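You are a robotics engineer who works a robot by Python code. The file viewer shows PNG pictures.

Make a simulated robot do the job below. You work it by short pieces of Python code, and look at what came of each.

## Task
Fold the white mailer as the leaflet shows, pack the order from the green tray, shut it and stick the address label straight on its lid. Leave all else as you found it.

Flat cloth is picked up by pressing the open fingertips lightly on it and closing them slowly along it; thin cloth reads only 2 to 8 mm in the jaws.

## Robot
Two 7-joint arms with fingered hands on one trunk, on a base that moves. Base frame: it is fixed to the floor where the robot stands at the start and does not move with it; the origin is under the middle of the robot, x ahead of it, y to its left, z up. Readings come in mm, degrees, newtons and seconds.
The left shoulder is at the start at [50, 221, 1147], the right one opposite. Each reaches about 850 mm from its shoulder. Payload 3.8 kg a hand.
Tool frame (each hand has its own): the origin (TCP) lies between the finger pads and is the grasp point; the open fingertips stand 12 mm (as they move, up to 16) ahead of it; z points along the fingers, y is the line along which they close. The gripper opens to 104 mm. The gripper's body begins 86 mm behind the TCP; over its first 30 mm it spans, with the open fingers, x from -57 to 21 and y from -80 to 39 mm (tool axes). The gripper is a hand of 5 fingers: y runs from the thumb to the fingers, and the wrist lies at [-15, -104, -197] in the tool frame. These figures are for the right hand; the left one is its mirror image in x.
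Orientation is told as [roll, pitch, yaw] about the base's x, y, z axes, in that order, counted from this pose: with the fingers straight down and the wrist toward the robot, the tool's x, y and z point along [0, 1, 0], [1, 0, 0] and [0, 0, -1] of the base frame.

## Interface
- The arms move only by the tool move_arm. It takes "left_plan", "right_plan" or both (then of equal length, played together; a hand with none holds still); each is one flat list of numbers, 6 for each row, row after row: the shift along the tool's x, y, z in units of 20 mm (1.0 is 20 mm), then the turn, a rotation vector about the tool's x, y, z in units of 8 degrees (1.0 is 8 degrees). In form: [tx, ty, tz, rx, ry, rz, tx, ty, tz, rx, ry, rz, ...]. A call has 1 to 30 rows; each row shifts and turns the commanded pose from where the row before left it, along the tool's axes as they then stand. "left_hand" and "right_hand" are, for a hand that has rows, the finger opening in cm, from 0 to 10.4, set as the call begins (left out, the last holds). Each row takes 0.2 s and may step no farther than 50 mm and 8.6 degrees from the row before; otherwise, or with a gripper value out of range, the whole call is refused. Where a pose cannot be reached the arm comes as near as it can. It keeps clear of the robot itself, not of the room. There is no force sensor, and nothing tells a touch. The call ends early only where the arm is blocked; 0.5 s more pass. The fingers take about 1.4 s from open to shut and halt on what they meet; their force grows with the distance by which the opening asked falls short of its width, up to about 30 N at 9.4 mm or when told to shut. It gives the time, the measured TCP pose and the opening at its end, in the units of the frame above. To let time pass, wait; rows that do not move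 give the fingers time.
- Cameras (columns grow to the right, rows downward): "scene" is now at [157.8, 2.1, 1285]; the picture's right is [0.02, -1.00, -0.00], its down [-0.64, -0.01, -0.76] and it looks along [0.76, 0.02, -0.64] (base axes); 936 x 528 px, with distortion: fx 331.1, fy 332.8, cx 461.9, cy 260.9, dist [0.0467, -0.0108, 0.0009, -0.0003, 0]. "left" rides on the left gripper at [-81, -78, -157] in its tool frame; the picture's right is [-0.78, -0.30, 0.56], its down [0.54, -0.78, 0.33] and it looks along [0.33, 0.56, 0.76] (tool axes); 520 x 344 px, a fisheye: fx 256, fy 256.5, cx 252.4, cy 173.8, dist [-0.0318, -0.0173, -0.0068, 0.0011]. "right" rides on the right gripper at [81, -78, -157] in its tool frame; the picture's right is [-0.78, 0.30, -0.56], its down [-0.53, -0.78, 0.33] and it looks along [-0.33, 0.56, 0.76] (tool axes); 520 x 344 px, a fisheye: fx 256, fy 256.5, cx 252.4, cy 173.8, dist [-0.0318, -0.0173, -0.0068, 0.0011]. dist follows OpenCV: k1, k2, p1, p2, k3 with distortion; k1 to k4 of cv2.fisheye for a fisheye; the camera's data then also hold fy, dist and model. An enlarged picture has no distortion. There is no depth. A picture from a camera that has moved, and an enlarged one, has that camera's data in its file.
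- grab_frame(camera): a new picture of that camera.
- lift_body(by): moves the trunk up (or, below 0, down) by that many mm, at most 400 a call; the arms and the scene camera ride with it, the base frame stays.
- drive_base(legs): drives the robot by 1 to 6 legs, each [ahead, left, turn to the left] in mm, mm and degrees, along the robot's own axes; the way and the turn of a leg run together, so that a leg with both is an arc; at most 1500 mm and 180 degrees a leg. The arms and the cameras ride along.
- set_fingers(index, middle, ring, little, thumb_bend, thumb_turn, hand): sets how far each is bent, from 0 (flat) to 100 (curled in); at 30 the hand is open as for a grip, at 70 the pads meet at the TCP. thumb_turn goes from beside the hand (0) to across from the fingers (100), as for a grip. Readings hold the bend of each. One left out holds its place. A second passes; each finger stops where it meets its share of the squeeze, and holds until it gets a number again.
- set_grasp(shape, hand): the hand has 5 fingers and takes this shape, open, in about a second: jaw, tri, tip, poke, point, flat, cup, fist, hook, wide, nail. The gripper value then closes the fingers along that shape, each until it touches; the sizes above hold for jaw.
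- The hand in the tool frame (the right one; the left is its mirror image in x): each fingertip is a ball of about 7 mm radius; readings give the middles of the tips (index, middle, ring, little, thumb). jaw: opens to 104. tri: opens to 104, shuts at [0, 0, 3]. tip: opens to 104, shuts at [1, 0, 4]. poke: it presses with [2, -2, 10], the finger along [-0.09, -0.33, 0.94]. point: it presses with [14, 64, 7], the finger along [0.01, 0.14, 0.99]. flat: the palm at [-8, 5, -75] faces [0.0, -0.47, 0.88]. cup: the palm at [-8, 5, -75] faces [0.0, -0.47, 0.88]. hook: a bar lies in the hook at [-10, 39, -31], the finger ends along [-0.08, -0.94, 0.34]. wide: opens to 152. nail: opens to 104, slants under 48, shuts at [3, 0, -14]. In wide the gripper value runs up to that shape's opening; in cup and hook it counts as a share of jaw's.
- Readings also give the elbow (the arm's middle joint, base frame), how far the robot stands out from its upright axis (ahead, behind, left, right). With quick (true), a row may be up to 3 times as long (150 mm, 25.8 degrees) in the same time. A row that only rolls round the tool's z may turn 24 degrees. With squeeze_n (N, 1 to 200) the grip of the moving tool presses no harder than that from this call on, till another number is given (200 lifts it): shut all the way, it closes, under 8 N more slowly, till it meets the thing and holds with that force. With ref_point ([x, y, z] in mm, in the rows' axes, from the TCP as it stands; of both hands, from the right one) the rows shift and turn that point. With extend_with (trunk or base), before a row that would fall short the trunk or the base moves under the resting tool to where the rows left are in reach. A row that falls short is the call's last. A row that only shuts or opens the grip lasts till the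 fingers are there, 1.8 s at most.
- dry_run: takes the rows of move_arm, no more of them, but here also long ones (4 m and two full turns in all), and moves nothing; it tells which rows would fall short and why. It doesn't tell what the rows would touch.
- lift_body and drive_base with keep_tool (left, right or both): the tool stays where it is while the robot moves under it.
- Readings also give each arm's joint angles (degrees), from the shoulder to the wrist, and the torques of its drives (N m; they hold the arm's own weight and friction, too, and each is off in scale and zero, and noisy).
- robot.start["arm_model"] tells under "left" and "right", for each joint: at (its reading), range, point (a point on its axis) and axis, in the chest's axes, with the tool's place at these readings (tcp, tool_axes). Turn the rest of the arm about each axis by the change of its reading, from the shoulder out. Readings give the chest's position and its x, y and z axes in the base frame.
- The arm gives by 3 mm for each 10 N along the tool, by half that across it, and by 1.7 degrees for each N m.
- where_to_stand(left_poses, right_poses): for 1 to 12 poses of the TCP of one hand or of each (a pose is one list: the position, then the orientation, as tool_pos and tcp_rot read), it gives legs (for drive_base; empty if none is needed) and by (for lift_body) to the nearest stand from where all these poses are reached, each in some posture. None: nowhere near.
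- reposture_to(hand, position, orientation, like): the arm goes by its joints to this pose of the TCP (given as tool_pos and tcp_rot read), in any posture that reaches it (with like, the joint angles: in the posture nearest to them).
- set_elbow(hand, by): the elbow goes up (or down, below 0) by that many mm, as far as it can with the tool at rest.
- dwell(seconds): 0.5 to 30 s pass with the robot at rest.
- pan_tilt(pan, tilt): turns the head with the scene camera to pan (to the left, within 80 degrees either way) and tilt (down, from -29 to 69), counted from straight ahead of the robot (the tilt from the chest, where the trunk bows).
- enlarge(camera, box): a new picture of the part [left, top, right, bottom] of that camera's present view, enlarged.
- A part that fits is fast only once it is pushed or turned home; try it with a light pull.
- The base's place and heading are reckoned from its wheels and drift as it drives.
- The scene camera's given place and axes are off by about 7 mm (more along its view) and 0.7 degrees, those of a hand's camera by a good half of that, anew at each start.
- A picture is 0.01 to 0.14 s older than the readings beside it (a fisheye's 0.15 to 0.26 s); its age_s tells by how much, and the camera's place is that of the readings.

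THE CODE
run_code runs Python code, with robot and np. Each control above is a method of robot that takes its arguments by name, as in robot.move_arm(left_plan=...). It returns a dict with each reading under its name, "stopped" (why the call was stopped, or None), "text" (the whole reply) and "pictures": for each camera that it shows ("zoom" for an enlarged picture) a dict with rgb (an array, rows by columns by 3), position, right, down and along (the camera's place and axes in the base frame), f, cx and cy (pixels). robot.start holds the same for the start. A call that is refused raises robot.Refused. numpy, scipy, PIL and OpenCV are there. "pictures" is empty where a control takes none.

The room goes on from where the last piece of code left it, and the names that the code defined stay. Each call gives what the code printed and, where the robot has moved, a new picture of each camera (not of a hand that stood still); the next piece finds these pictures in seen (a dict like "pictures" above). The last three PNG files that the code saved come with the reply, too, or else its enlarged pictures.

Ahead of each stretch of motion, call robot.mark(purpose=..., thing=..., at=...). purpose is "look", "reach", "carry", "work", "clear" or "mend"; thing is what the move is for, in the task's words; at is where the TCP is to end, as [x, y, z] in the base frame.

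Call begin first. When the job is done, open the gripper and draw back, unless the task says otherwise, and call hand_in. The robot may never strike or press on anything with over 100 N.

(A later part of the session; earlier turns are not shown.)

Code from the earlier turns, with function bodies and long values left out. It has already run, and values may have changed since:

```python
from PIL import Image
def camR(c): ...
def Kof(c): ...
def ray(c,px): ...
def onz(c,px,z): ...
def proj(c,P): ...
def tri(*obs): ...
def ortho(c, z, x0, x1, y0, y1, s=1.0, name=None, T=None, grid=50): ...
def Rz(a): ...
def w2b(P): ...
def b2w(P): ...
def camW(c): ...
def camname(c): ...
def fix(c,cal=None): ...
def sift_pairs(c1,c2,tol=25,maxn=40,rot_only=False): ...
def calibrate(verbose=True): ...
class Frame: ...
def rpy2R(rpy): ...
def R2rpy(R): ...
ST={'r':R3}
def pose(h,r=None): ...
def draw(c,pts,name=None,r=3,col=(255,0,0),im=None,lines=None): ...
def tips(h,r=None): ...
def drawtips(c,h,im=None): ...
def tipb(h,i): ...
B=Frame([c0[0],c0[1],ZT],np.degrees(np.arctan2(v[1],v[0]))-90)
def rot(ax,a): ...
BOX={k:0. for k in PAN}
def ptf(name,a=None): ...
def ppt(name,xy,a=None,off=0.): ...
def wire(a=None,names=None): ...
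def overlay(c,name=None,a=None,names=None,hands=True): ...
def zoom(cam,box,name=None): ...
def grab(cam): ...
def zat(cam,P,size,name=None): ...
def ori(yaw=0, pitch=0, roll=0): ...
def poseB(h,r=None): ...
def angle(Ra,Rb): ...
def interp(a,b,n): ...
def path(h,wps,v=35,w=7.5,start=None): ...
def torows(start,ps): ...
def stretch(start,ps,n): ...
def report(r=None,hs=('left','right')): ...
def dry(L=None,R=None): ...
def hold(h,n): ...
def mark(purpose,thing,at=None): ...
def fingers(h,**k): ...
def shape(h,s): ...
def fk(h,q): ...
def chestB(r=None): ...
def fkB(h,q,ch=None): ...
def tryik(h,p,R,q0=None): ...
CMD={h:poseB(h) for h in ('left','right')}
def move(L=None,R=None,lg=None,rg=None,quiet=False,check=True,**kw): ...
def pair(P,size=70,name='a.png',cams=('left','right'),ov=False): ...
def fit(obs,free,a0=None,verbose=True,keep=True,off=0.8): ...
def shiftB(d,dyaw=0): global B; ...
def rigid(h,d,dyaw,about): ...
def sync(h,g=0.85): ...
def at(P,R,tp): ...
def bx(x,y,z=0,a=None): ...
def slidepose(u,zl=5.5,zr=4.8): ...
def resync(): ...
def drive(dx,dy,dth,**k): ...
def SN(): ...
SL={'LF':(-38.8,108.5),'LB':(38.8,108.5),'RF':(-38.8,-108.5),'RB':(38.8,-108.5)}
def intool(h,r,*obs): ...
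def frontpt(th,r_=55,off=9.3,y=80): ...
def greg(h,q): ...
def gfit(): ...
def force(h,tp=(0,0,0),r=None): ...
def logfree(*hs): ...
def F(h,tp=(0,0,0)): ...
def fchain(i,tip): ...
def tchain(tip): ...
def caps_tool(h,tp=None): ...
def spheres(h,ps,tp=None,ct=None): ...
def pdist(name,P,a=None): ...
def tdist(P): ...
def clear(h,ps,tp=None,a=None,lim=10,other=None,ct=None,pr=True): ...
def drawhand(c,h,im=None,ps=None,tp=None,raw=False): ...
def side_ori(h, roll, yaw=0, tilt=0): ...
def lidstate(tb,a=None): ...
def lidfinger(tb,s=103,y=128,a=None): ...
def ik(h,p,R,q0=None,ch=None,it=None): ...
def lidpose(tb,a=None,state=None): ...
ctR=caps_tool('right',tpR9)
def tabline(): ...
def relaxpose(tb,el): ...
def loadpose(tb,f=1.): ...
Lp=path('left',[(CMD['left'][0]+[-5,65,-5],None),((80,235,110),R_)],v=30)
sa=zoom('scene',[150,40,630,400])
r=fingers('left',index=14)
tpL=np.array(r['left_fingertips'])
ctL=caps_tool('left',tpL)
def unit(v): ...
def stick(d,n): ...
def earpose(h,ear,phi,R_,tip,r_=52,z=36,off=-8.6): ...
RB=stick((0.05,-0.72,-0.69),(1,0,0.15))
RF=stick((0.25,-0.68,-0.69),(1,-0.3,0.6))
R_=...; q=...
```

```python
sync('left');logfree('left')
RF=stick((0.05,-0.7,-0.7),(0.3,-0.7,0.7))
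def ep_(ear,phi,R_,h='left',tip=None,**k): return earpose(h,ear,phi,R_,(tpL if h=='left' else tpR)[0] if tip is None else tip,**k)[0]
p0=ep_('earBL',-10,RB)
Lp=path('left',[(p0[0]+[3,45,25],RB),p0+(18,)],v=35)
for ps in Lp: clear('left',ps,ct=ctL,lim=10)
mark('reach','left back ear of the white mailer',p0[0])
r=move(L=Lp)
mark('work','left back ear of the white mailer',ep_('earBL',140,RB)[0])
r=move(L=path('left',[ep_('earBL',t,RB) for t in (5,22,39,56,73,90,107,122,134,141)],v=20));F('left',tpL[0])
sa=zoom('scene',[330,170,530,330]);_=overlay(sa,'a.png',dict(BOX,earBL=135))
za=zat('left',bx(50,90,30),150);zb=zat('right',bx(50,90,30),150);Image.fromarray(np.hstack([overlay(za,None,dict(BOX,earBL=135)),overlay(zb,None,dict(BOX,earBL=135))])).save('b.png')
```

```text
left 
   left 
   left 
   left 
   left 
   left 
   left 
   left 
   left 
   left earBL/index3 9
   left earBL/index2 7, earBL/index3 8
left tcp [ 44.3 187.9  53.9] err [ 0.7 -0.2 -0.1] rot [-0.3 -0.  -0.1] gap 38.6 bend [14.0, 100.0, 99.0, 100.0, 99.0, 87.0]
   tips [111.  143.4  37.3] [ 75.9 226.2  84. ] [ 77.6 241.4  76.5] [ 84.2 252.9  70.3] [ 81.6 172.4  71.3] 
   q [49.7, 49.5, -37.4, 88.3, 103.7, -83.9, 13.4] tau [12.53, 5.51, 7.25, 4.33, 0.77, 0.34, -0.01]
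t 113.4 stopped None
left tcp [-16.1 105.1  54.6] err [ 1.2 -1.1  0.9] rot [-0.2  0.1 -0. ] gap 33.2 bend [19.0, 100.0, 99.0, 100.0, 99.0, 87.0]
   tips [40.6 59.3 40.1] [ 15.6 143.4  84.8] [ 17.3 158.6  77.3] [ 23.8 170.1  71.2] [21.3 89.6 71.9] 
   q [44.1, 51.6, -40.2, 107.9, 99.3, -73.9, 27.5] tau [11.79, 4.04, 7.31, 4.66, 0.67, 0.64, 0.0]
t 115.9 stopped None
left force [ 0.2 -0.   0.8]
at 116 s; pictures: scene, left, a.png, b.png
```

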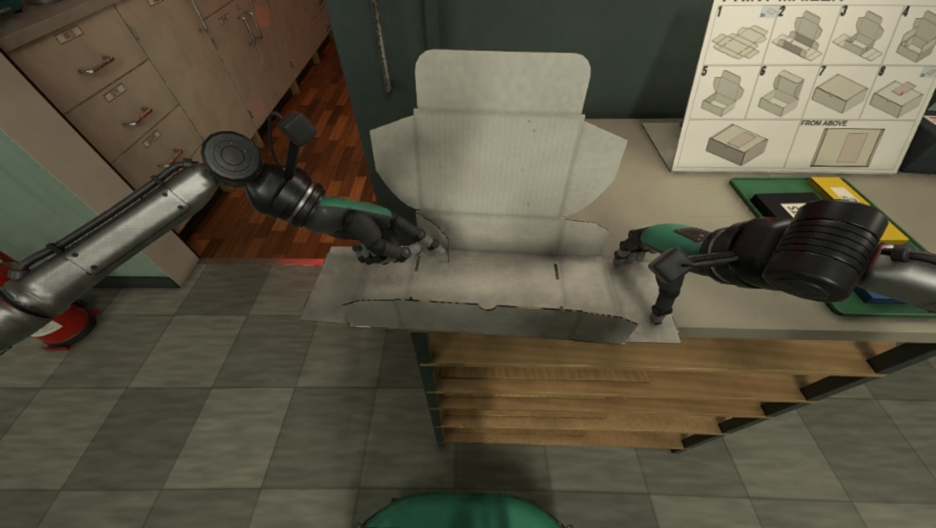

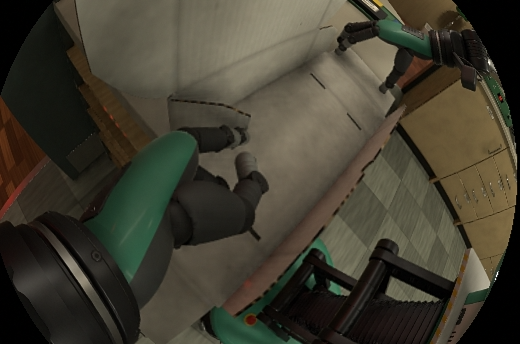

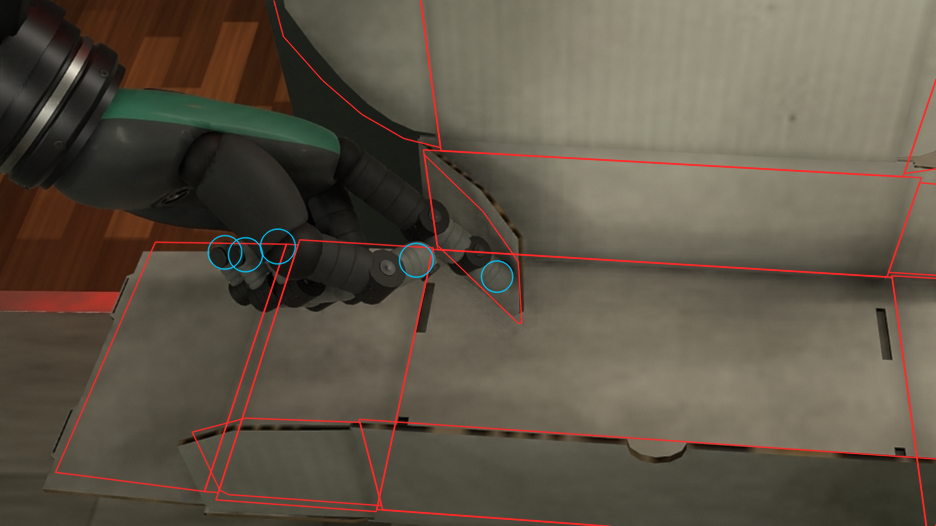

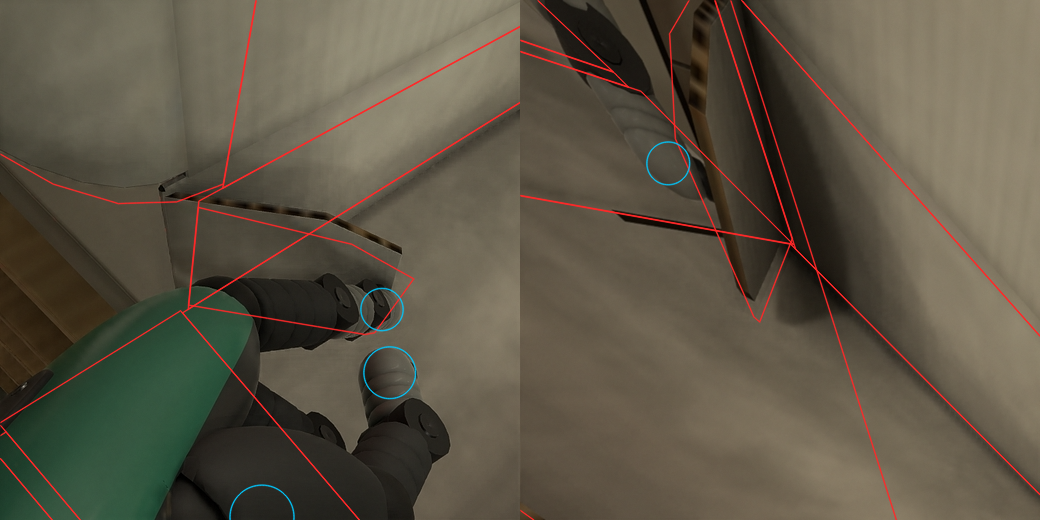

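```python
a=fit([(sa,(520,238),'earBL',(124,180)),(za,(402,251),'earBL',(124,180)),(za,(325,215),'earBL',(136.5,156)),(sa,(523,310),'earBL',(80,180)),(zb,(233,297),'earBL',(77,177)),(sa,(420,137),'back',(142,112)),(za,(161,186),'back',(142,112)),(sa,(426,307),'base',SL['LB']),(sa,(884,333),'base',SL['RB']),(sa,(354,426),'front',(-141,112))],['earBL','back','x','y','yaw'],a0=dict(BOX,earBL=135),keep=False,off=0)
BOX.update({k:a[k] for k in ('x','y','yaw')})
mark('clear','left back ear of the white mailer',ep_('earBL',70,RB)[0])
r=move(L=path('left',[ep_('earBL',t,RB) for t in (122,100,78)]+[(ep_('earBL',75,RB)[0]+[-10,25,25],RB)],v=22),quiet=True)
```

```text
{'earBL': 137.8, 'back': 80.9, 'x': 10.2, 'y': -11.0, 'yaw': -2.2} res [1.2 1.2 1.5 1.1 0.7 0.4 2.1 0.5 1.4 0.5]
at 118 s; pictures: scene, left
```

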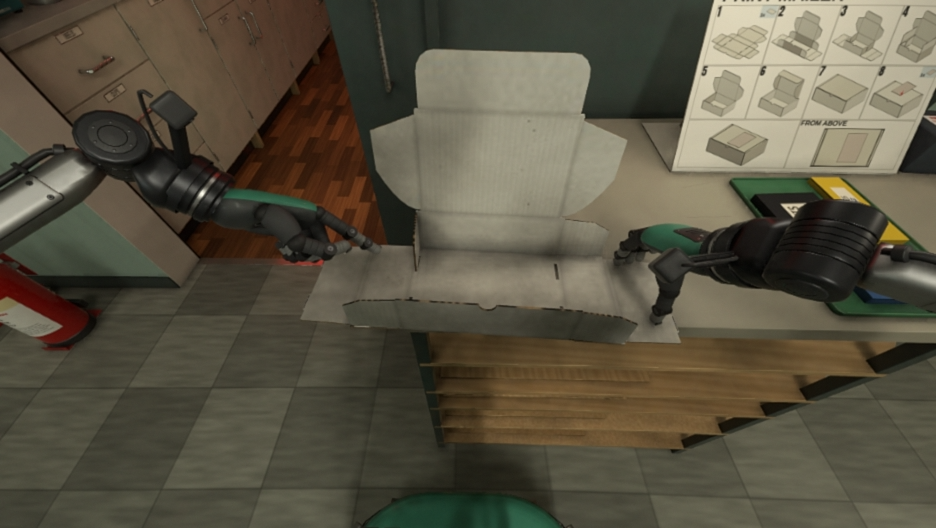

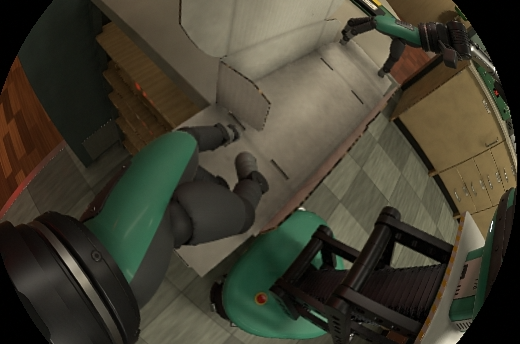

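```python
BOX['earBL']=93
sa=zoom('scene',[330,170,530,330]);_=overlay(sa,'a.png')
za=zat('left',bx(40,110,30),150);zb=zat('right',bx(40,110,30),150);Image.fromarray(np.hstack([overlay(za),overlay(zb)])).save('b.png')
```

```text
at 118 s; pictures: a.png, b.png
```

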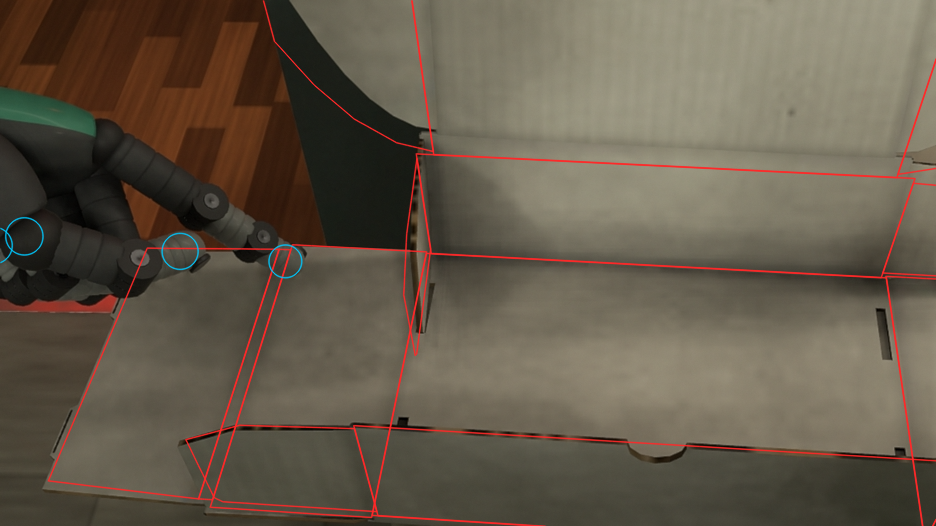

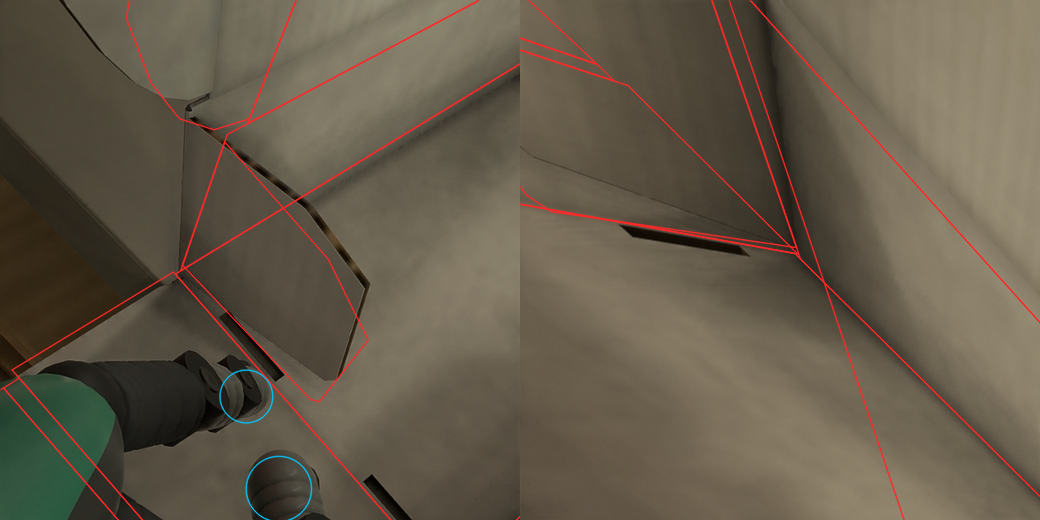

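```python
fit([(za,(368,285),'earBL',(124,180)),(za,(306,204),'earBL',(136.5,156)),(sa,(421,332),'earBL',(80,180)),(za,(339,378),'earBL',(80,180)),(sa,(421,134),'back',(142,112)),(za,(188,104),'back',(142,112)),(za,(252,346),'base',SL['LB']),(sa,(884,334),'base',SL['RB']),(sa,(354,426),'front',(-141,112)),(sa,(208,512),'outL',(-74.5,183))],['earBL','back','x','y','yaw'],off=0)
RF=stick((0.12,-0.62,-0.78),(0.3,-0.7,0.7))
KF=dict(r_=56,z=15)
for phi in (-8,0,30,60,90,115,136):
    ps,a=earpose('left','earFL',phi,RF,tpL[0],**KF);a['earFL']=max(phi,0)
    q,ep,er,pts=ik('left',*ps);print(phi,np.round(q),round(ep),end='');clear('left',ps,ct=ctL,a=a,lim=12)
```

```text
{'earBL': 95.7, 'back': 77.4, 'x': 8.9, 'y': -10.8, 'yaw': -1.9} res [1.1 1.2 1.3 1.6 1.  1.4 1.3 1.5 1.3 0.5]
-8 [ 29.  89. -38. 129. 109. -53. -46.] 0   left earFL/index3 8, earFL/index2 9
0 [ 27.  87. -36. 127. 108. -55. -46.] 0   left earFL/index3 0, earFL/index2 2, outL/index3 9, earFL/index1 10
30 [ 26.  76. -29. 122. 101. -64. -43.] 0   left earFL/index3 0, outL/index3 6, earFL/index2 7
60 [ 32.  68. -33. 118.  96. -69. -40.] 0   left earFL/index3 0, outL/index3 6, earFL/index2 10
90 [ 37.  62. -37. 117.  92. -70. -36.] 0   left earFL/index3 0, outL/index3 6, base/index3 7, table/index3 9, earFL/index2 10
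115 [ 39.  60. -40. 118.  89. -70. -31.] 0   left earFL/index3 0, base/index3 6, table/index3 8, earFL/index2 8
136 [ 40.  59. -41. 121.  86. -70. -28.] 0   left earFL/index3 0, earFL/index2 5, base/index3 6, table/index3 8
at 118 s; pictures: none, as the robot has not moved
```

```python
def fe(phi,h='left',ear='earFL',R_=None): return ep_(ear,phi,RF if R_ is None else R_,h,r_=56,z=np.interp(phi,[0,70,137],[22,22,12.5]))
p0=fe(-12)
Lp=path('left',[(CMD['left'][0]+[-30,35,15],interp(CMD['left'],p0,3)[0][1]),(p0[0]+[0,40,35],RF),p0+(18,)],v=35)
for ps in Lp: clear('left',ps,ct=ctL,lim=10)
print(dry(Lp))
mark('reach','left front ear of the white mailer',p0[0])
r=move(L=Lp)
mark('work','left front ear of the white mailer',fe(137)[0])
r=move(L=path('left',[fe(t) for t in (4,21,38,55,72,89,106,120,131,137)],v=20));F('left',tpL[0])
sa=zoom('scene',[330,200,530,360]);_=overlay(sa,'a.png',dict(BOX,earFL=135))
za=zat('left',bx(-50,90,30),170);zb=zat('right',bx(-50,90,30),170);Image.fromarray(np.hstack([overlay(za,None,dict(BOX,earFL=135)),overlay(zb,None,dict(BOX,earFL=135))])).save('b.png')
```

```text
left 
   left 
   left 
   left 
   left 
   left 
   left 
   left 
   left 
   left 
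   left 
   left 
every row is in reach
left fingertips at the last pose, as now bent (base frame): [[589.0, 1164.0, 874.0], [623.0, 1244.0, 923.0], [639.0, 1245.0, 926.0], [653.0, 1243.0, 930.0], [588.0, 1211.0, 894.0]]
left tcp [-94.1 237.7  15.3] err [-0.9  0.4  0.4] rot [-0.2 -0.   0.1] gap 38.8 bend [13.0, 100.0, 99.0, 100.0, 99.0, 87.0]
   tips [-79.3 158.3  22.8] [-81.7 247.3  71.3] [-67.1 255.7  74. ] [-53.5 258.3  78.7] [-100.   203.5   42.3] 
   q [18.7, 89.5, -28.5, 129.0, 108.7, -52.4, -46.3] tau [5.88, 8.52, 6.08, 2.18, 0.5, 0.41, 0.02]
t 121.1 stopped None
left tcp [-31.7 147.7   5.1] err [0.2 0.5 0.7] rot [-0.2 -0.1  0.3] gap 41.7 bend [9.0, 100.0, 99.0, 100.0, 99.0, 87.0]
   tips [-16.1  63.7  16.8] [-19.3 157.2  61.1] [ -4.8 165.7  63.8] [  8.7 168.4  68.6] [-37.4 113.4  32.1] 
   q [35.8, 56.3, -38.2, 119.7, 83.9, -70.6, -28.9] tau [8.5, 4.53, 6.24, 5.45, 0.82, 0.49, 0.04]
t 123.4 stopped None
left force [-1.5 -1.1  0.5]
at 123 s; pictures: scene, left, a.png, b.png
```

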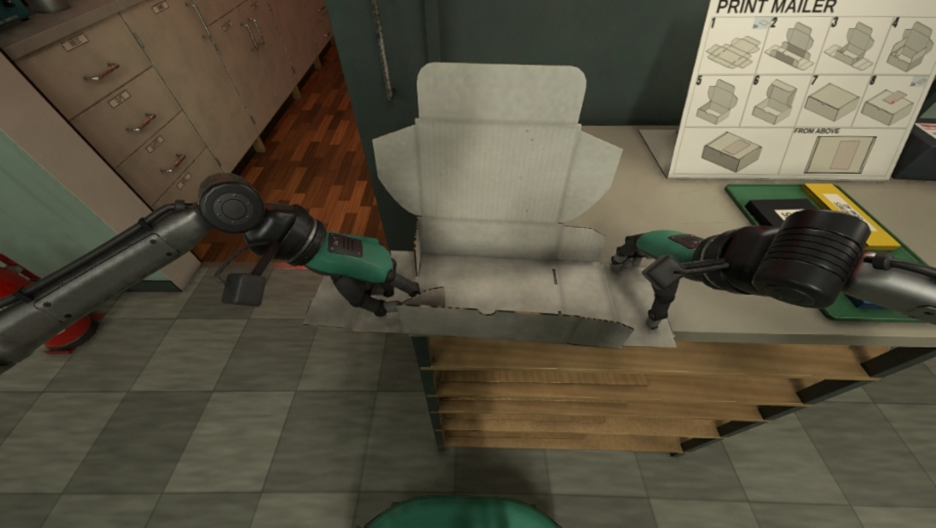

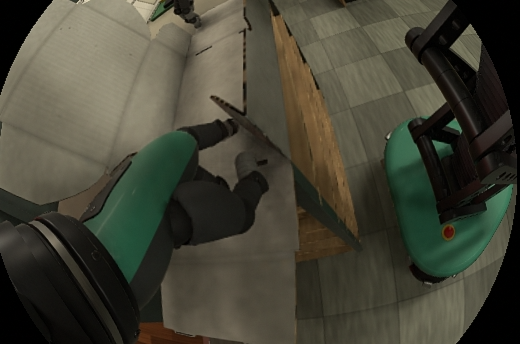

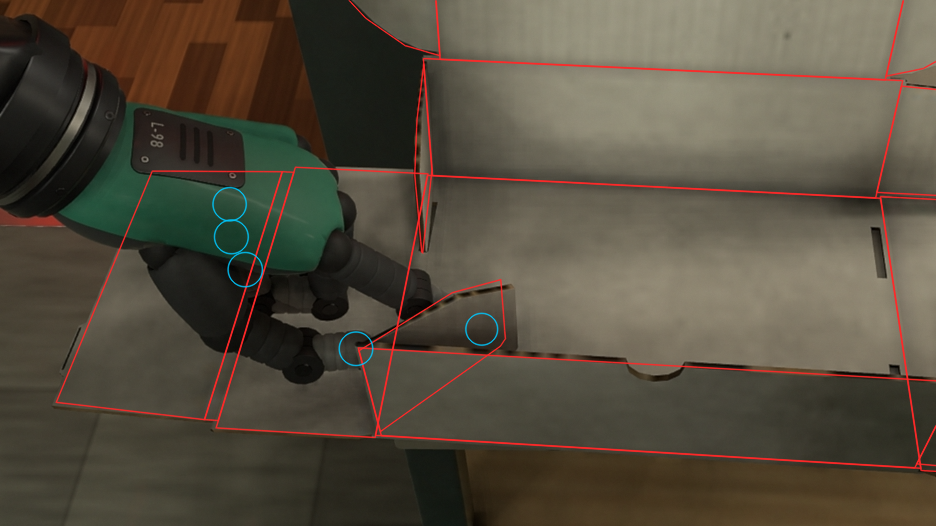

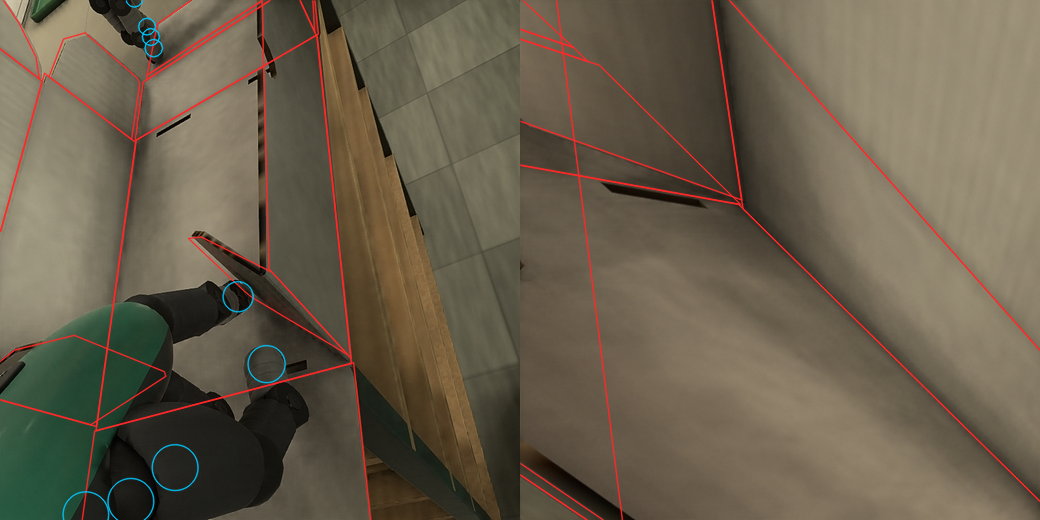

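```python
a=fit([(sa,(513,286),'earFL',(-124,180)),(za,(197,233),'earFL',(-124,180)),(sa,(356,346),'front',(-141,112)),(za,(262,272),'front',(-141,112)),(sa,(626,361),'front',(-141,11)),(sa,(684,366),'front',(-141,-11))],['earFL','front'],a0=dict(BOX,earFL=135),keep=False,off=0)
mark('clear','left front ear of the white mailer',[0,190,110])
Lp=path('left',[fe(t) for t in (120,100,80)],v=22)
last=Lp[-1];Lp+=path('left',[(last[0]+[0,15,45],RF),(bx(0,130,125),ori(-85+BOX['yaw'],5))],v=35,start=last)
BOX['earFL']=97
for ps in Lp[3:]: clear('left',ps,ct=ctL,lim=10)
r=move(L=Lp)
r=shape('left','jaw')
sa=zoom('scene',[330,170,660,360]);_=overlay(sa,'a.png')
```

```text
{'earFL': 139.6, 'front': 92.0} res [1.9 1.4 1.  1.2 0.6 1.1]
   left 
   left 
   left 
   left 
   left 
   left 
left tcp [ 13.  118.5 126.8] err [-0.4 -0.6  1.8] rot [ 0.  -0.1 -0.3] gap 41.4 bend [9.0, 100.0, 99.0, 100.0, 99.0, 87.0]
   tips [  3.1  34.5 147.6] [ 21.3 130.5 183.1] [ 37.1 135.7 187. ] [ 50.3 135.7 193.2] [ -3.4  89.2 155.3] 
   q [53.9, 45.5, -35.5, 111.6, 94.6, -84.4, -36.8] tau [11.94, 3.09, 7.22, 3.84, 0.53, 0.7, 0.03]
t 125.8 stopped None
left jaw 96.5 [30.0, 33.0, 34.0, 43.0, 34.0, 98.0] [[-6.0, 59.8, 3.2], [11.2, 54.9, 4.2], [28.2, 55.6, 1.5], [43.0, 45.8, -14.2], [-1.1, -55.9, 1.9]] None
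at 127 s; pictures: scene, left, a.png
```

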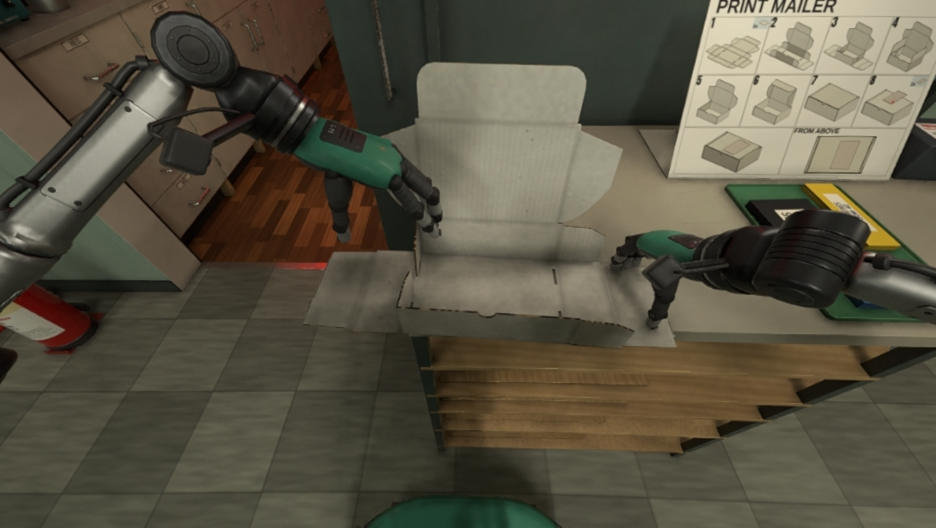

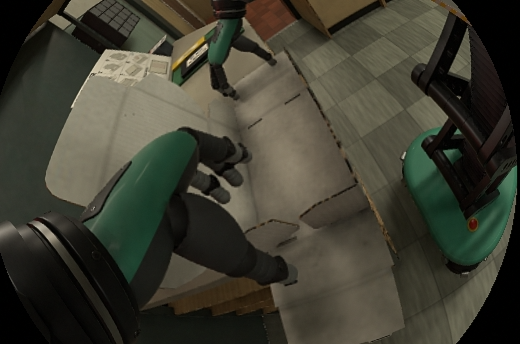

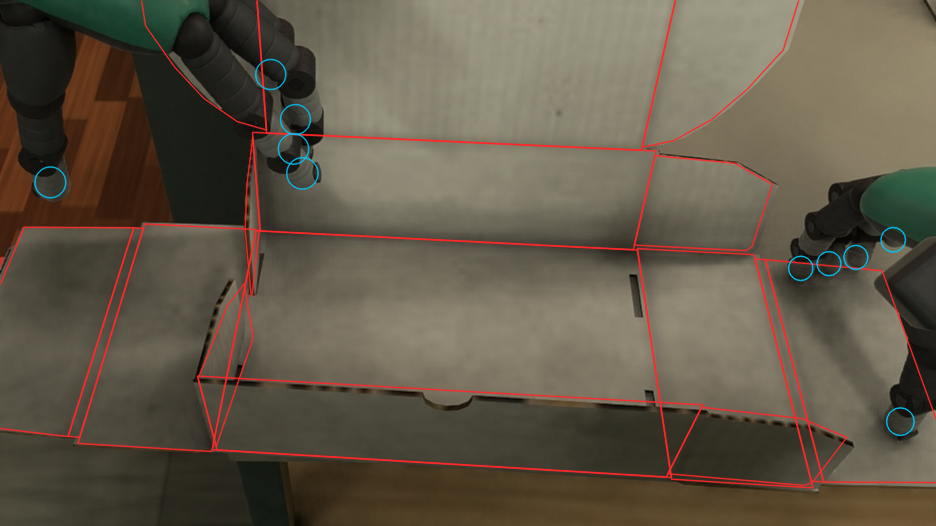

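```python
gl=grab('left')
fit([(sa,(232,280),'earFL',(-124,180)),(sa,(216,309),'earFL',(-136.5,156)),(gl,(300,214),'earFL',(-124,180)),(sa,(196,380),'front',(-141,112)),(gl,(357,183),'front',(-141,112)),(sa,(423,394),'front',(-141,11)),(sa,(472,397),'front',(-141,-11)),(sa,(853,443),'earFR',(-124,-180))],['earFL','front'],off=0)
sync('left')
tp6=np.array([[6,37,4],[-11,37.5,4],[-27,38,0.5],[-42,39,-12],[0,-37,3]]);MX=np.array([-1,1,1])
hl=(bx(-8,42,13.5),ori(-85+BOX['yaw'],0))
Lp=path('left',[(bx(-8,50,105),hl[1]),(hl[0]+[0,0,14],hl[1]),(hl[0]+[0,0,-2],hl[1],8),(hl[0]+[0,0,-14],hl[1],5)],v=30)
for ps in Lp[:-3]: clear('left',ps,tp6*MX,lim=12)
mark('reach','base of the white mailer',hl[0])
r=move(L=Lp,lg=6);F('left',(0,0,4))
mark('reach','right back ear of the white mailer',[60,-260,100])
RBr=stick((0.12,0.66,-0.74),(1,0,0.15))
Rp=path('right',[(CMD['right'][0]+[0,0,30],None,15),((15,-255,85),interp(CMD['right'],(np.zeros(3),RBr),2)[0][1]),((30,-265,100),RBr)],v=30)
q=None
for ps in Rp[2::2]:
    q,ep,er,pts=ik('right',*ps,q0=q);print(np.round(q),end='');clear('right',ps,ct=ctR,lim=15)
print(dry(R=Rp))
```

```text
{'earFL': 92.8, 'front': 88.4} res [1.1 1.7 2.4 0.6 1.4 0.5 0.2 2.2]
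   left 
   left 
   left 
   left 
   left 
   left earFL/thumb2 11
   left base/index3 6, base/middle3 6, base/thumb3 6, table/index3 8, table/middle3 8, table/thumb3 8, base/ring3 10, earFL/thumb2 11, earFL/thumb1 12
   left base/index3 -2, base/middle3 -2, base/thumb3 -2, table/index3 0, table/middle3 0, table/thumb3 0, base/ring3 2, table/ring3 4, earFL/thumb1 8
left tcp [ 3.1 29.9 12.7] err [ 0.7 -1.5 13.2] rot [-0.5 -0.3  0. ] gap 59.0 bend [47.0, 48.0, 47.0, 47.0, 50.0, 100.0]
   tips [-0.9 -7.   8.7] [16.1 -5.2  9.9] [32.5 -5.6 12.4] [47.2 -7.8 25.3] [ 0.7 69.  10.3] 
   q [50.7, 34.9, -51.8, 108.4, 75.7, -74.3, -32.3] tau [2.82, 3.6, -1.53, -0.31, -1.44, -1.07, -0.23]
t 129.8 stopped None
left force [  1.5  -1.8 -25.4]
[ 39.  85. -43. 131.  61. -55.  44.]   right 
[ 42.  87. -40. 123.  86. -56.  29.]   right 
[ 43.  83. -37. 112. 102. -63.  19.]   right 
[ 45.  76. -36. 100. 112. -73.  13.]   right 
every row is in reach
right fingertips at the last pose, as now bent (base frame): [[572.0, 738.0, 934.0], [568.0, 724.0, 923.0], [565.0, 711.0, 914.0], [565.0, 689.0, 915.0], [475.0, 729.0, 966.0]]
at 130 s; pictures: scene, left
```

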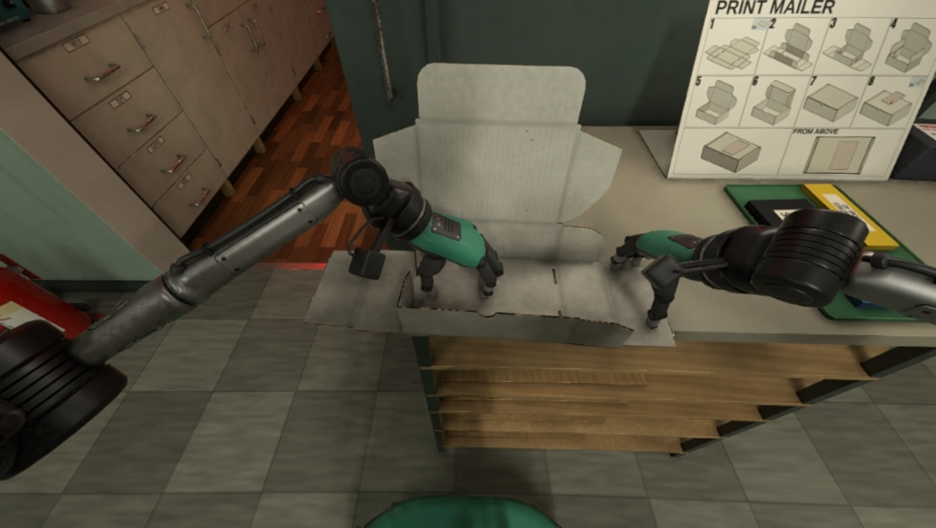

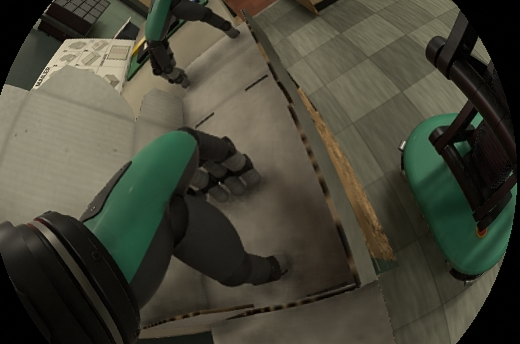

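```python
r=move(R=Rp);r=shape('right','point');r=fingers('right',index=14);sync('right');logfree('right')
tpR=np.array([[9,81,-9],[-9,-6.6,-57],[-25,-10.7,-61],[-38,-9.6,-67],[18,31,-26.]]);ctR=caps_tool('right',tpR)
RBr=stick((0.05,0.62,-0.78),(1,0.1,0.2));RFr=stick((0.12,0.62,-0.78),(0.3,0.7,0.7))
def re(ear,phi,R_): return earpose('right',ear,phi,R_,tpR[0],r_=56,z=np.interp(phi,[0,70,137],[22,22,13]))
oth=spheres('left',poseB('left'))
for ear,R_ in (('earBR',RBr),('earFR',RFr)):
  for phi in (-10,0,30,60,90,115,138):
    ps,a=re(ear,phi,R_);a[ear]=max(phi,0)
    if ear=='earFR': a['earBR']=95
    q,ep,er,pts=ik('right',*ps);print(ear,phi,np.round(q),round(ep),end='');clear('right',ps,ct=ctR,a=a,lim=10,other=oth)
```

```text
right tcp [  31.  -265.4   98.4] err [ 1.  -0.4 -1.6] rot [-0.  0.  0.] gap 88.6 bend [37.0, 37.0, 37.0, 38.0, 35.0, 98.0]
   tips [  71.2 -239.2   81.7] [  71.9 -251.5   70.1] [  75.  -266.    61.6] [  82.8 -286.1   62.6] [ -14.4 -284.7  114.3] 
   q [46.6, 72.5, -36.7, 94.5, 115.1, -77.9, 11.3] tau [11.04, 6.85, 8.49, 2.57, 0.67, 0.57, -0.12]
t 133.0 stopped None
right point 0.0 [25.0, 96.0, 97.0, 95.0, 99.0, 58.0] [[14.2, 68.1, -2.6], [-10.0, -8.0, -53.0], [-25.6, -10.0, -58.5], [-37.7, -10.8, -60.0], [18.1, 33.8, -27.3]] None
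right [14.0, 100.0, 100.0, 99.0, 100.0, 87.0] [[8.9, 80.6, -8.6], [-10.3, -8.3, -57.5], [-23.2, -9.0, -62.8], [-35.9, -9.6, -65.2], [18.1, 31.1, -26.1]] None
earBR -10 [ 48.  64. -43.  94. 106. -76.   9.] 0   right earBR/index2 3, earBR/index1 5, earBR/index3 6
earBR 0 [ 46.  66. -42.  97. 107. -75.  10.] 0   right earBR/index2 -5, earBR/index3 -4, earBR/index1 5
earBR 30 [ 42.  72. -40. 104. 109. -72.  11.] 0   right earBR/index3 0, earBR/index2 1
earBR 60 [ 40.  75. -40. 111. 109. -68.  15.] 0   right earBR/index3 0, earBR/index2 7
earBR 90 [ 40.  74. -41. 115. 107. -66.  20.] 0   right earBR/index3 0
earBR 115 [ 41.  70. -43. 116. 102. -67.  24.] 0   right earBR/index3 0
earBR 138 [ 43.  66. -44. 115.  99. -68.  27.] 0   right earBR/index3 0, earBR/index2 10
earFR -10 [ 47. 103. -63. 132. 118. -45. -55.] 0   right earFR/index3 10
earFR 0 [ 46. 101. -61. 130. 118. -46. -55.] 0   right earFR/index3 0, earFR/index2 1, earFR/index1 10
earFR 30 [ 41.  95. -53. 125. 116. -49. -52.] 0   right earFR/index3 0, earFR/index2 6
earFR 60 [ 36.  88. -44. 121. 110. -54. -46.] 0   right earFR/index3 0, earFR/index2 10
earFR 90 [ 35.  80. -41. 121. 102. -57. -39.] 0   right earFR/index3 0
earFR 115 [ 36.  76. -41. 122.  97. -58. -34.] 0   right earFR/index3 0, earFR/index2 8, base/index3 9
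earFR 138 [ 36.  74. -43. 125.  93. -57. -30.] 0   right earFR/index3 0, earFR/index2 5, base/index3 6, table/index3 8
at 136 s; pictures: scene, right
```

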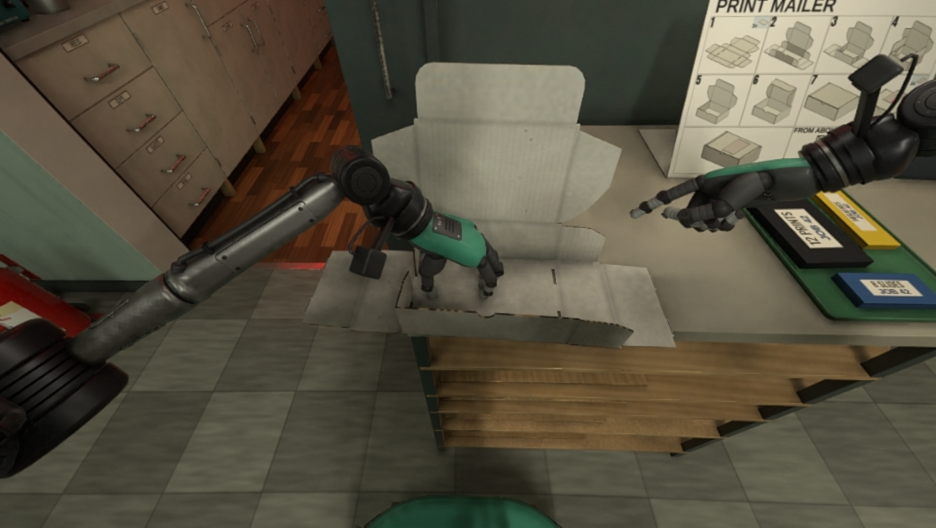

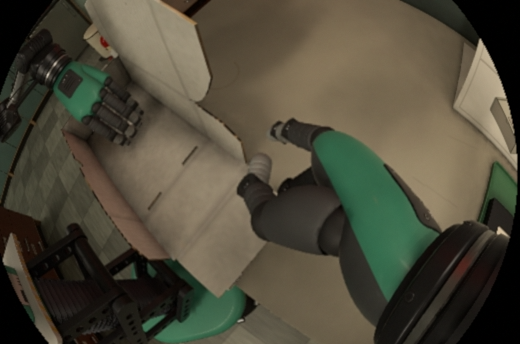

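```python
p0=re('earBR',-15,RBr)[0]
mark('reach','right back ear of the white mailer',p0[0])
r=move(R=path('right',[(p0[0]+[3,-35,35],RBr),p0+(18,)],v=30),quiet=True)
mark('work','right back ear of the white mailer',re('earBR',139,RBr)[0][0])
r=move(R=path('right',[re('earBR',t,RBr)[0] for t in (2,19,36,53,70,87,104,119,131,139)],v=20),quiet=True)
sa=zoom('scene',[440,190,640,350]);_=overlay(sa,'b.png',dict(BOX,earBR=139))
mark('clear','right back ear of the white mailer')
Rp=path('right',[re('earBR',t,RBr)[0] for t in (122,100,78)],v=22);last=Rp[-1]
Rp+=path('right',[(last[0]+[-15,-30,25],RBr)],v=30,start=last)
r=move(R=Rp)
BOX['earBR']=95
sb=zoom('scene',[440,190,640,350]);_=overlay(sb,'a.png')
```

```text
right tcp [ -51.4 -213.8   77.8] err [1.3 0.9 1.2] rot [ 0.1 -0.  -0. ] gap 38.3 bend [14.0, 100.0, 100.0, 99.0, 100.0, 87.0]
   tips [  17.6 -173.2   59.6] [ -23.3 -249.9  115.2] [ -18.6 -262.4  111.4] [ -15.5 -273.6  105.6] [ -14.6 -196.2   95.4] 
   q [37.5, 84.0, -37.4, 116.1, 116.2, -66.9, 13.1] tau [9.05, 6.86, 7.65, 1.11, 0.43, 0.44, -0.06]
t 140.9 stopped None
at 141 s; pictures: scene, right, b.png, a.png
```

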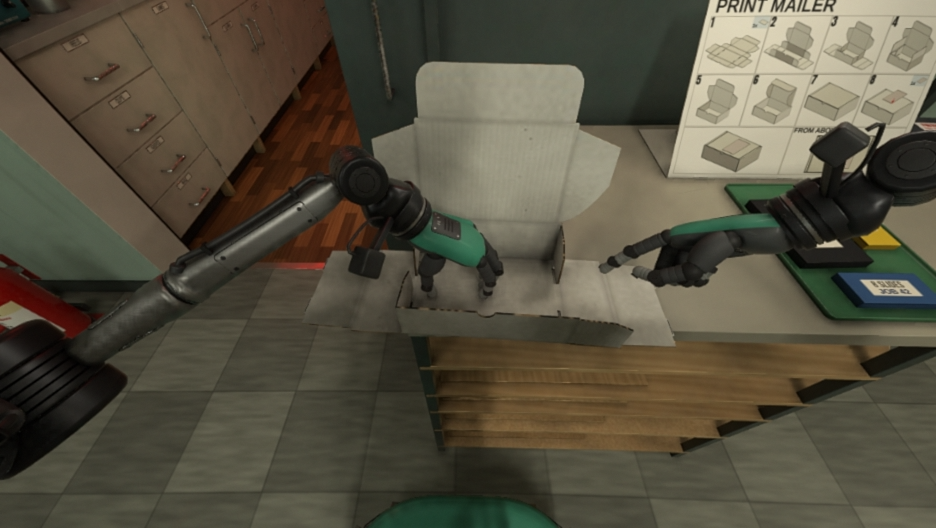

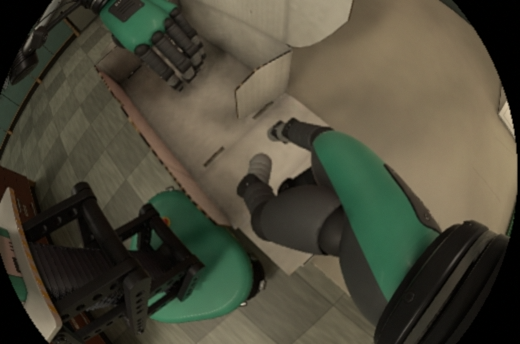

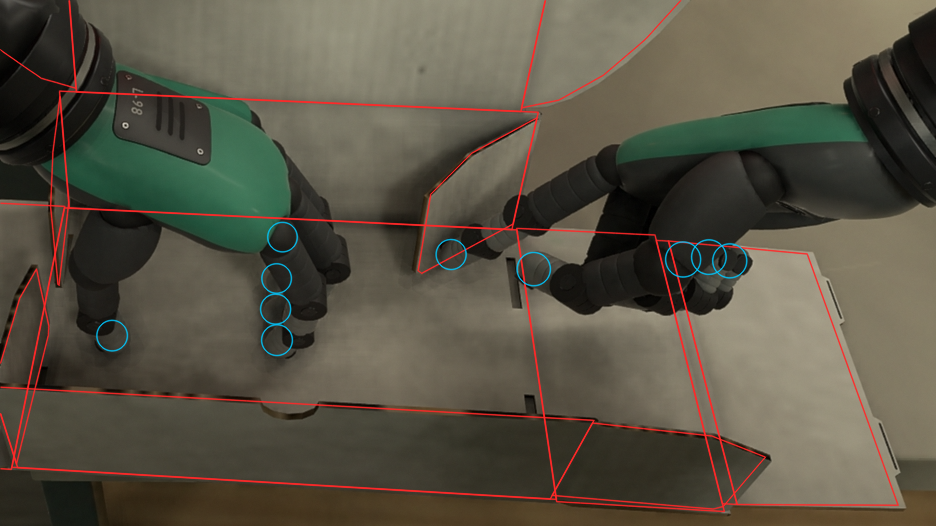

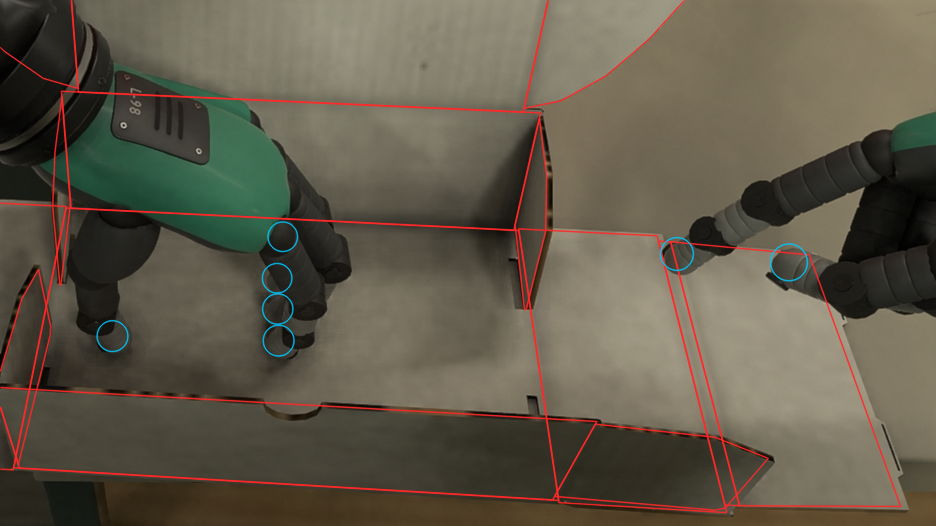

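```python
p0=re('earFR',-13,RFr)[0]
Rp=path('right',[(CMD['right'][0]+[-25,-35,10],interp(CMD['right'],p0,3)[0][1]),(p0[0]+[0,-38,35],RFr),p0+(18,)],v=35)
for ps in Rp: clear('right',ps,ct=ctR,lim=8)
mark('reach','right front ear of the white mailer',p0[0])
r=move(R=Rp,quiet=True)
mark('work','right front ear of the white mailer',re('earFR',139,RFr)[0][0])
r=move(R=path('right',[re('earFR',t,RFr)[0] for t in (3,20,37,54,71,88,105,120,132,139)],v=20),quiet=True)
sa=zoom('scene',[440,210,640,370]);_=overlay(sa,'b.png',dict(BOX,earFR=140))
mark('clear','right front ear of the white mailer')
Rp=path('right',[re('earFR',t,RFr)[0] for t in (122,100,78)],v=22);last=Rp[-1]
Rp+=path('right',[(last[0]+[0,-30,35],RFr)],v=30,start=last)
r=move(R=Rp)
BOX['earFR']=94
sb=zoom('scene',[440,210,640,370]);_=overlay(sb,'a.png')
```

```text
right 
   right 
   right 
   right 
   right 
   right 
   right 
   right 
   right 
   right 
   right 
   right 
right tcp [ -36.4 -251.5   51.7] err [ 0.2 -0.3  1.6] rot [-0.1 -0.1  0. ] gap 44.2 bend [11.0, 100.0, 100.0, 99.0, 100.0, 87.0]
   tips [  -2.  -174.2   63.8] [ -24.  -263.6  108.1] [ -11.6 -268.7  112.2] [   0.3 -273.6  113.3] [ -40.3 -216.5   78.8] 
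   q [40.0, 89.5, -42.0, 120.0, 114.7, -58.6, -47.0] tau [8.24, 6.22, 8.22, 0.95, 0.43, 0.46, -0.01]
t 148.2 stopped None
at 148 s; pictures: scene, right, b.png, a.png
```

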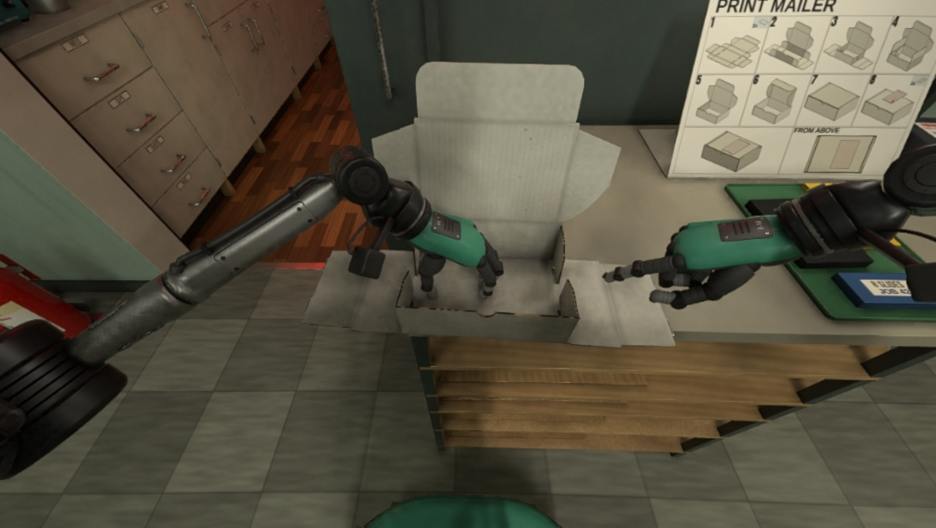

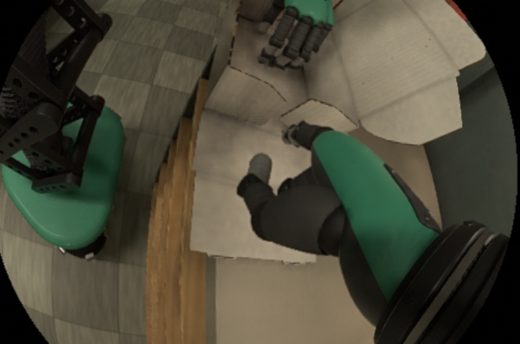

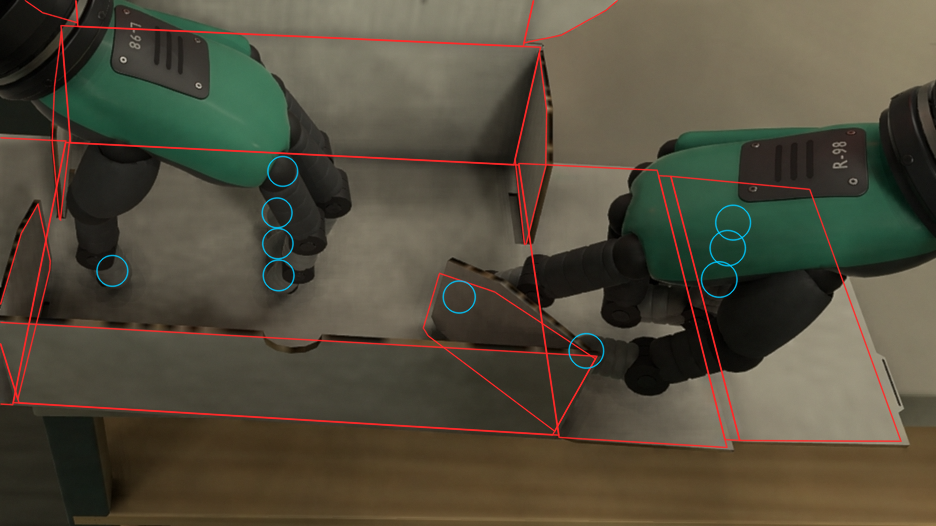

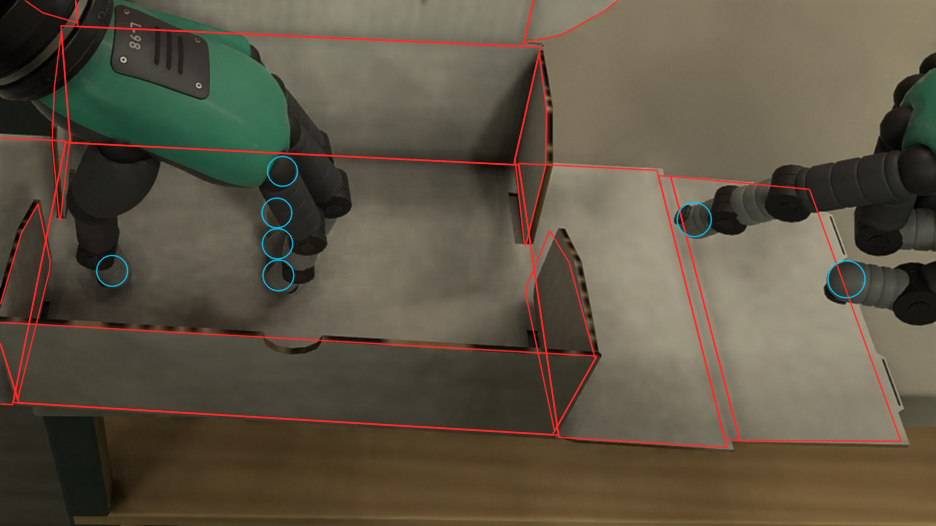

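```python
sync('right');logfree('right');gfit()
gr=grab('right');zr1=zoom('right',[165,195,285,315],'b.png')
fit([(sb,(907,443),'inR',(-67,-255.5)),(sb,(731,448),'outR',(-74.5,-183)),(sb,(660,171),'outR',(74.5,-183)),(gr,(191,250),'inR',(-67,-255.5)),(gr,(316,262),'inR',(67,-255.5)),(sb,(598,355),'front',(-141,-112)),(sb,(562,229),'earFR',(-124,-180)),(sb,(542,46),'back',(142,-112)),(sb,(264,334),'front',(-141,11))],['x','y','yaw','earFR','back','front'],off=0.5)
print(onz(B.cam(sb),(936,396),0),onz(B.cam(gr),(215,265),0),onz(B.cam(gr),(216,330),0),ppt('inR',(-67,-255.5)))
RS=stick((0.72,0.68,0.10),(0.45,-0.55,0.7))
def sidestate(k,to,top=None):
    a=dict(BOX);el=min(to,41)*0.33 if top is None else top/2;a['out'+k]=to;a['sp'+k]=el;a['in'+k]=el;return a
def liftpose(to):
    R_=interp((np.zeros(3),RS),(np.zeros(3),stick((0.5,0.83,-0.25),(0.4,0,0.9))),100)[max(0,int(min(to,90)/0.9)-1)][1]
    x=np.interp(to,[0,8,30],[-55,-55,-25]);y=np.interp(to,[0,10,50],[-240,-238,-215])
    return at(ppt('inR',(x,y),sidestate('R',to),off=-8.6),R_,tpR[0])
q=None
for to in (0,8,18,30,45,60,75,90):
    ps=liftpose(to);q,ep,er,pts=ik('right',*ps,q0=q);print(to,np.round(ps[0]+ps[1]@tpR[0]),np.round(q),round(ep),np.round(pts[5]),end='');clear('right',ps,ct=ctR,a=sidestate('R',to),lim=12)
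```

```text
left [2.58, 1.03, 0.93, 0.19, 0.19, -0.11, 0.23, -0.51, 0.49, 3.02, -1.52, -0.94, 1.12] [0.7 0.7 0.6 0.7 0.9 1.  0.7]
right [2.15, 1.19, 0.9, -0.25, 0.23, -0.13, 1.98, -0.6, 1.03, 2.51, -0.77, 2.21, -0.99] [0.8 1.  0.8 0.8 0.9 1.  1. ]
{'x': 9.4, 'y': -12.8, 'yaw': -2.0, 'earFR': 90.8, 'back': 76.3, 'front': 88.3} res [1.3 0.9 1.2 5.3 6.1 1.2 0.4 1.  1.1]
[ -44.8 -287.4    0. ] [ -41.9 -281.7    0. ] [ -39.8 -341.3    0. ] [ -66.5 -265.8    1. ]
0 [ -54. -251.   -8.] [ 111.  127. -146.  122.  163.  -36.  -80.] 51 [-245. -435.   55.]   right inR/index3 0, table/index3 1, inR/index2 1
8 [ -54. -249.   15.] [ 112.  129. -146.  122.  163.  -38.  -81.] 40 [-244. -437.   57.]   right inR/index3 0, inR/index2 3, table/index3 9
18 [ -40. -239.   39.] [ 115.  127. -146.  122.  163.  -38.  -82.] 29 [-226. -432.   67.]   right inR/index3 0, inR/index2 6
30 [ -23. -221.   62.] [ 118.  123. -146.  124.  163.  -35.  -81.] 21 [-201. -421.   81.]   right inR/index3 0, table/little1 3, table/little2 4, table/ring1 8, table/ring2 9, inR/index2 9
45 [ -22. -195.   79.] [ 118.  120. -146.  126.  163.  -33.  -84.] 12 [-188. -404.   93.]   right inR/index3 0
60 [ -21. -172.   92.] [ 119.  116. -146.  128.  163.  -31.  -85.] 5 [-175. -389.  104.]   right inR/index3 0
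75 [ -20. -147.  100.] [ 120.  113. -146.  130.  159.  -28.  -83.] 0 [-162. -371.  119.]   right inR/index3 0
90 [ -19. -121.  102.] [ 117.  107. -141.  133.  154.  -23.  -78.] 0 [-150. -349.  140.]   right inR/index3 0
at 148 s; pictures: b.png
```

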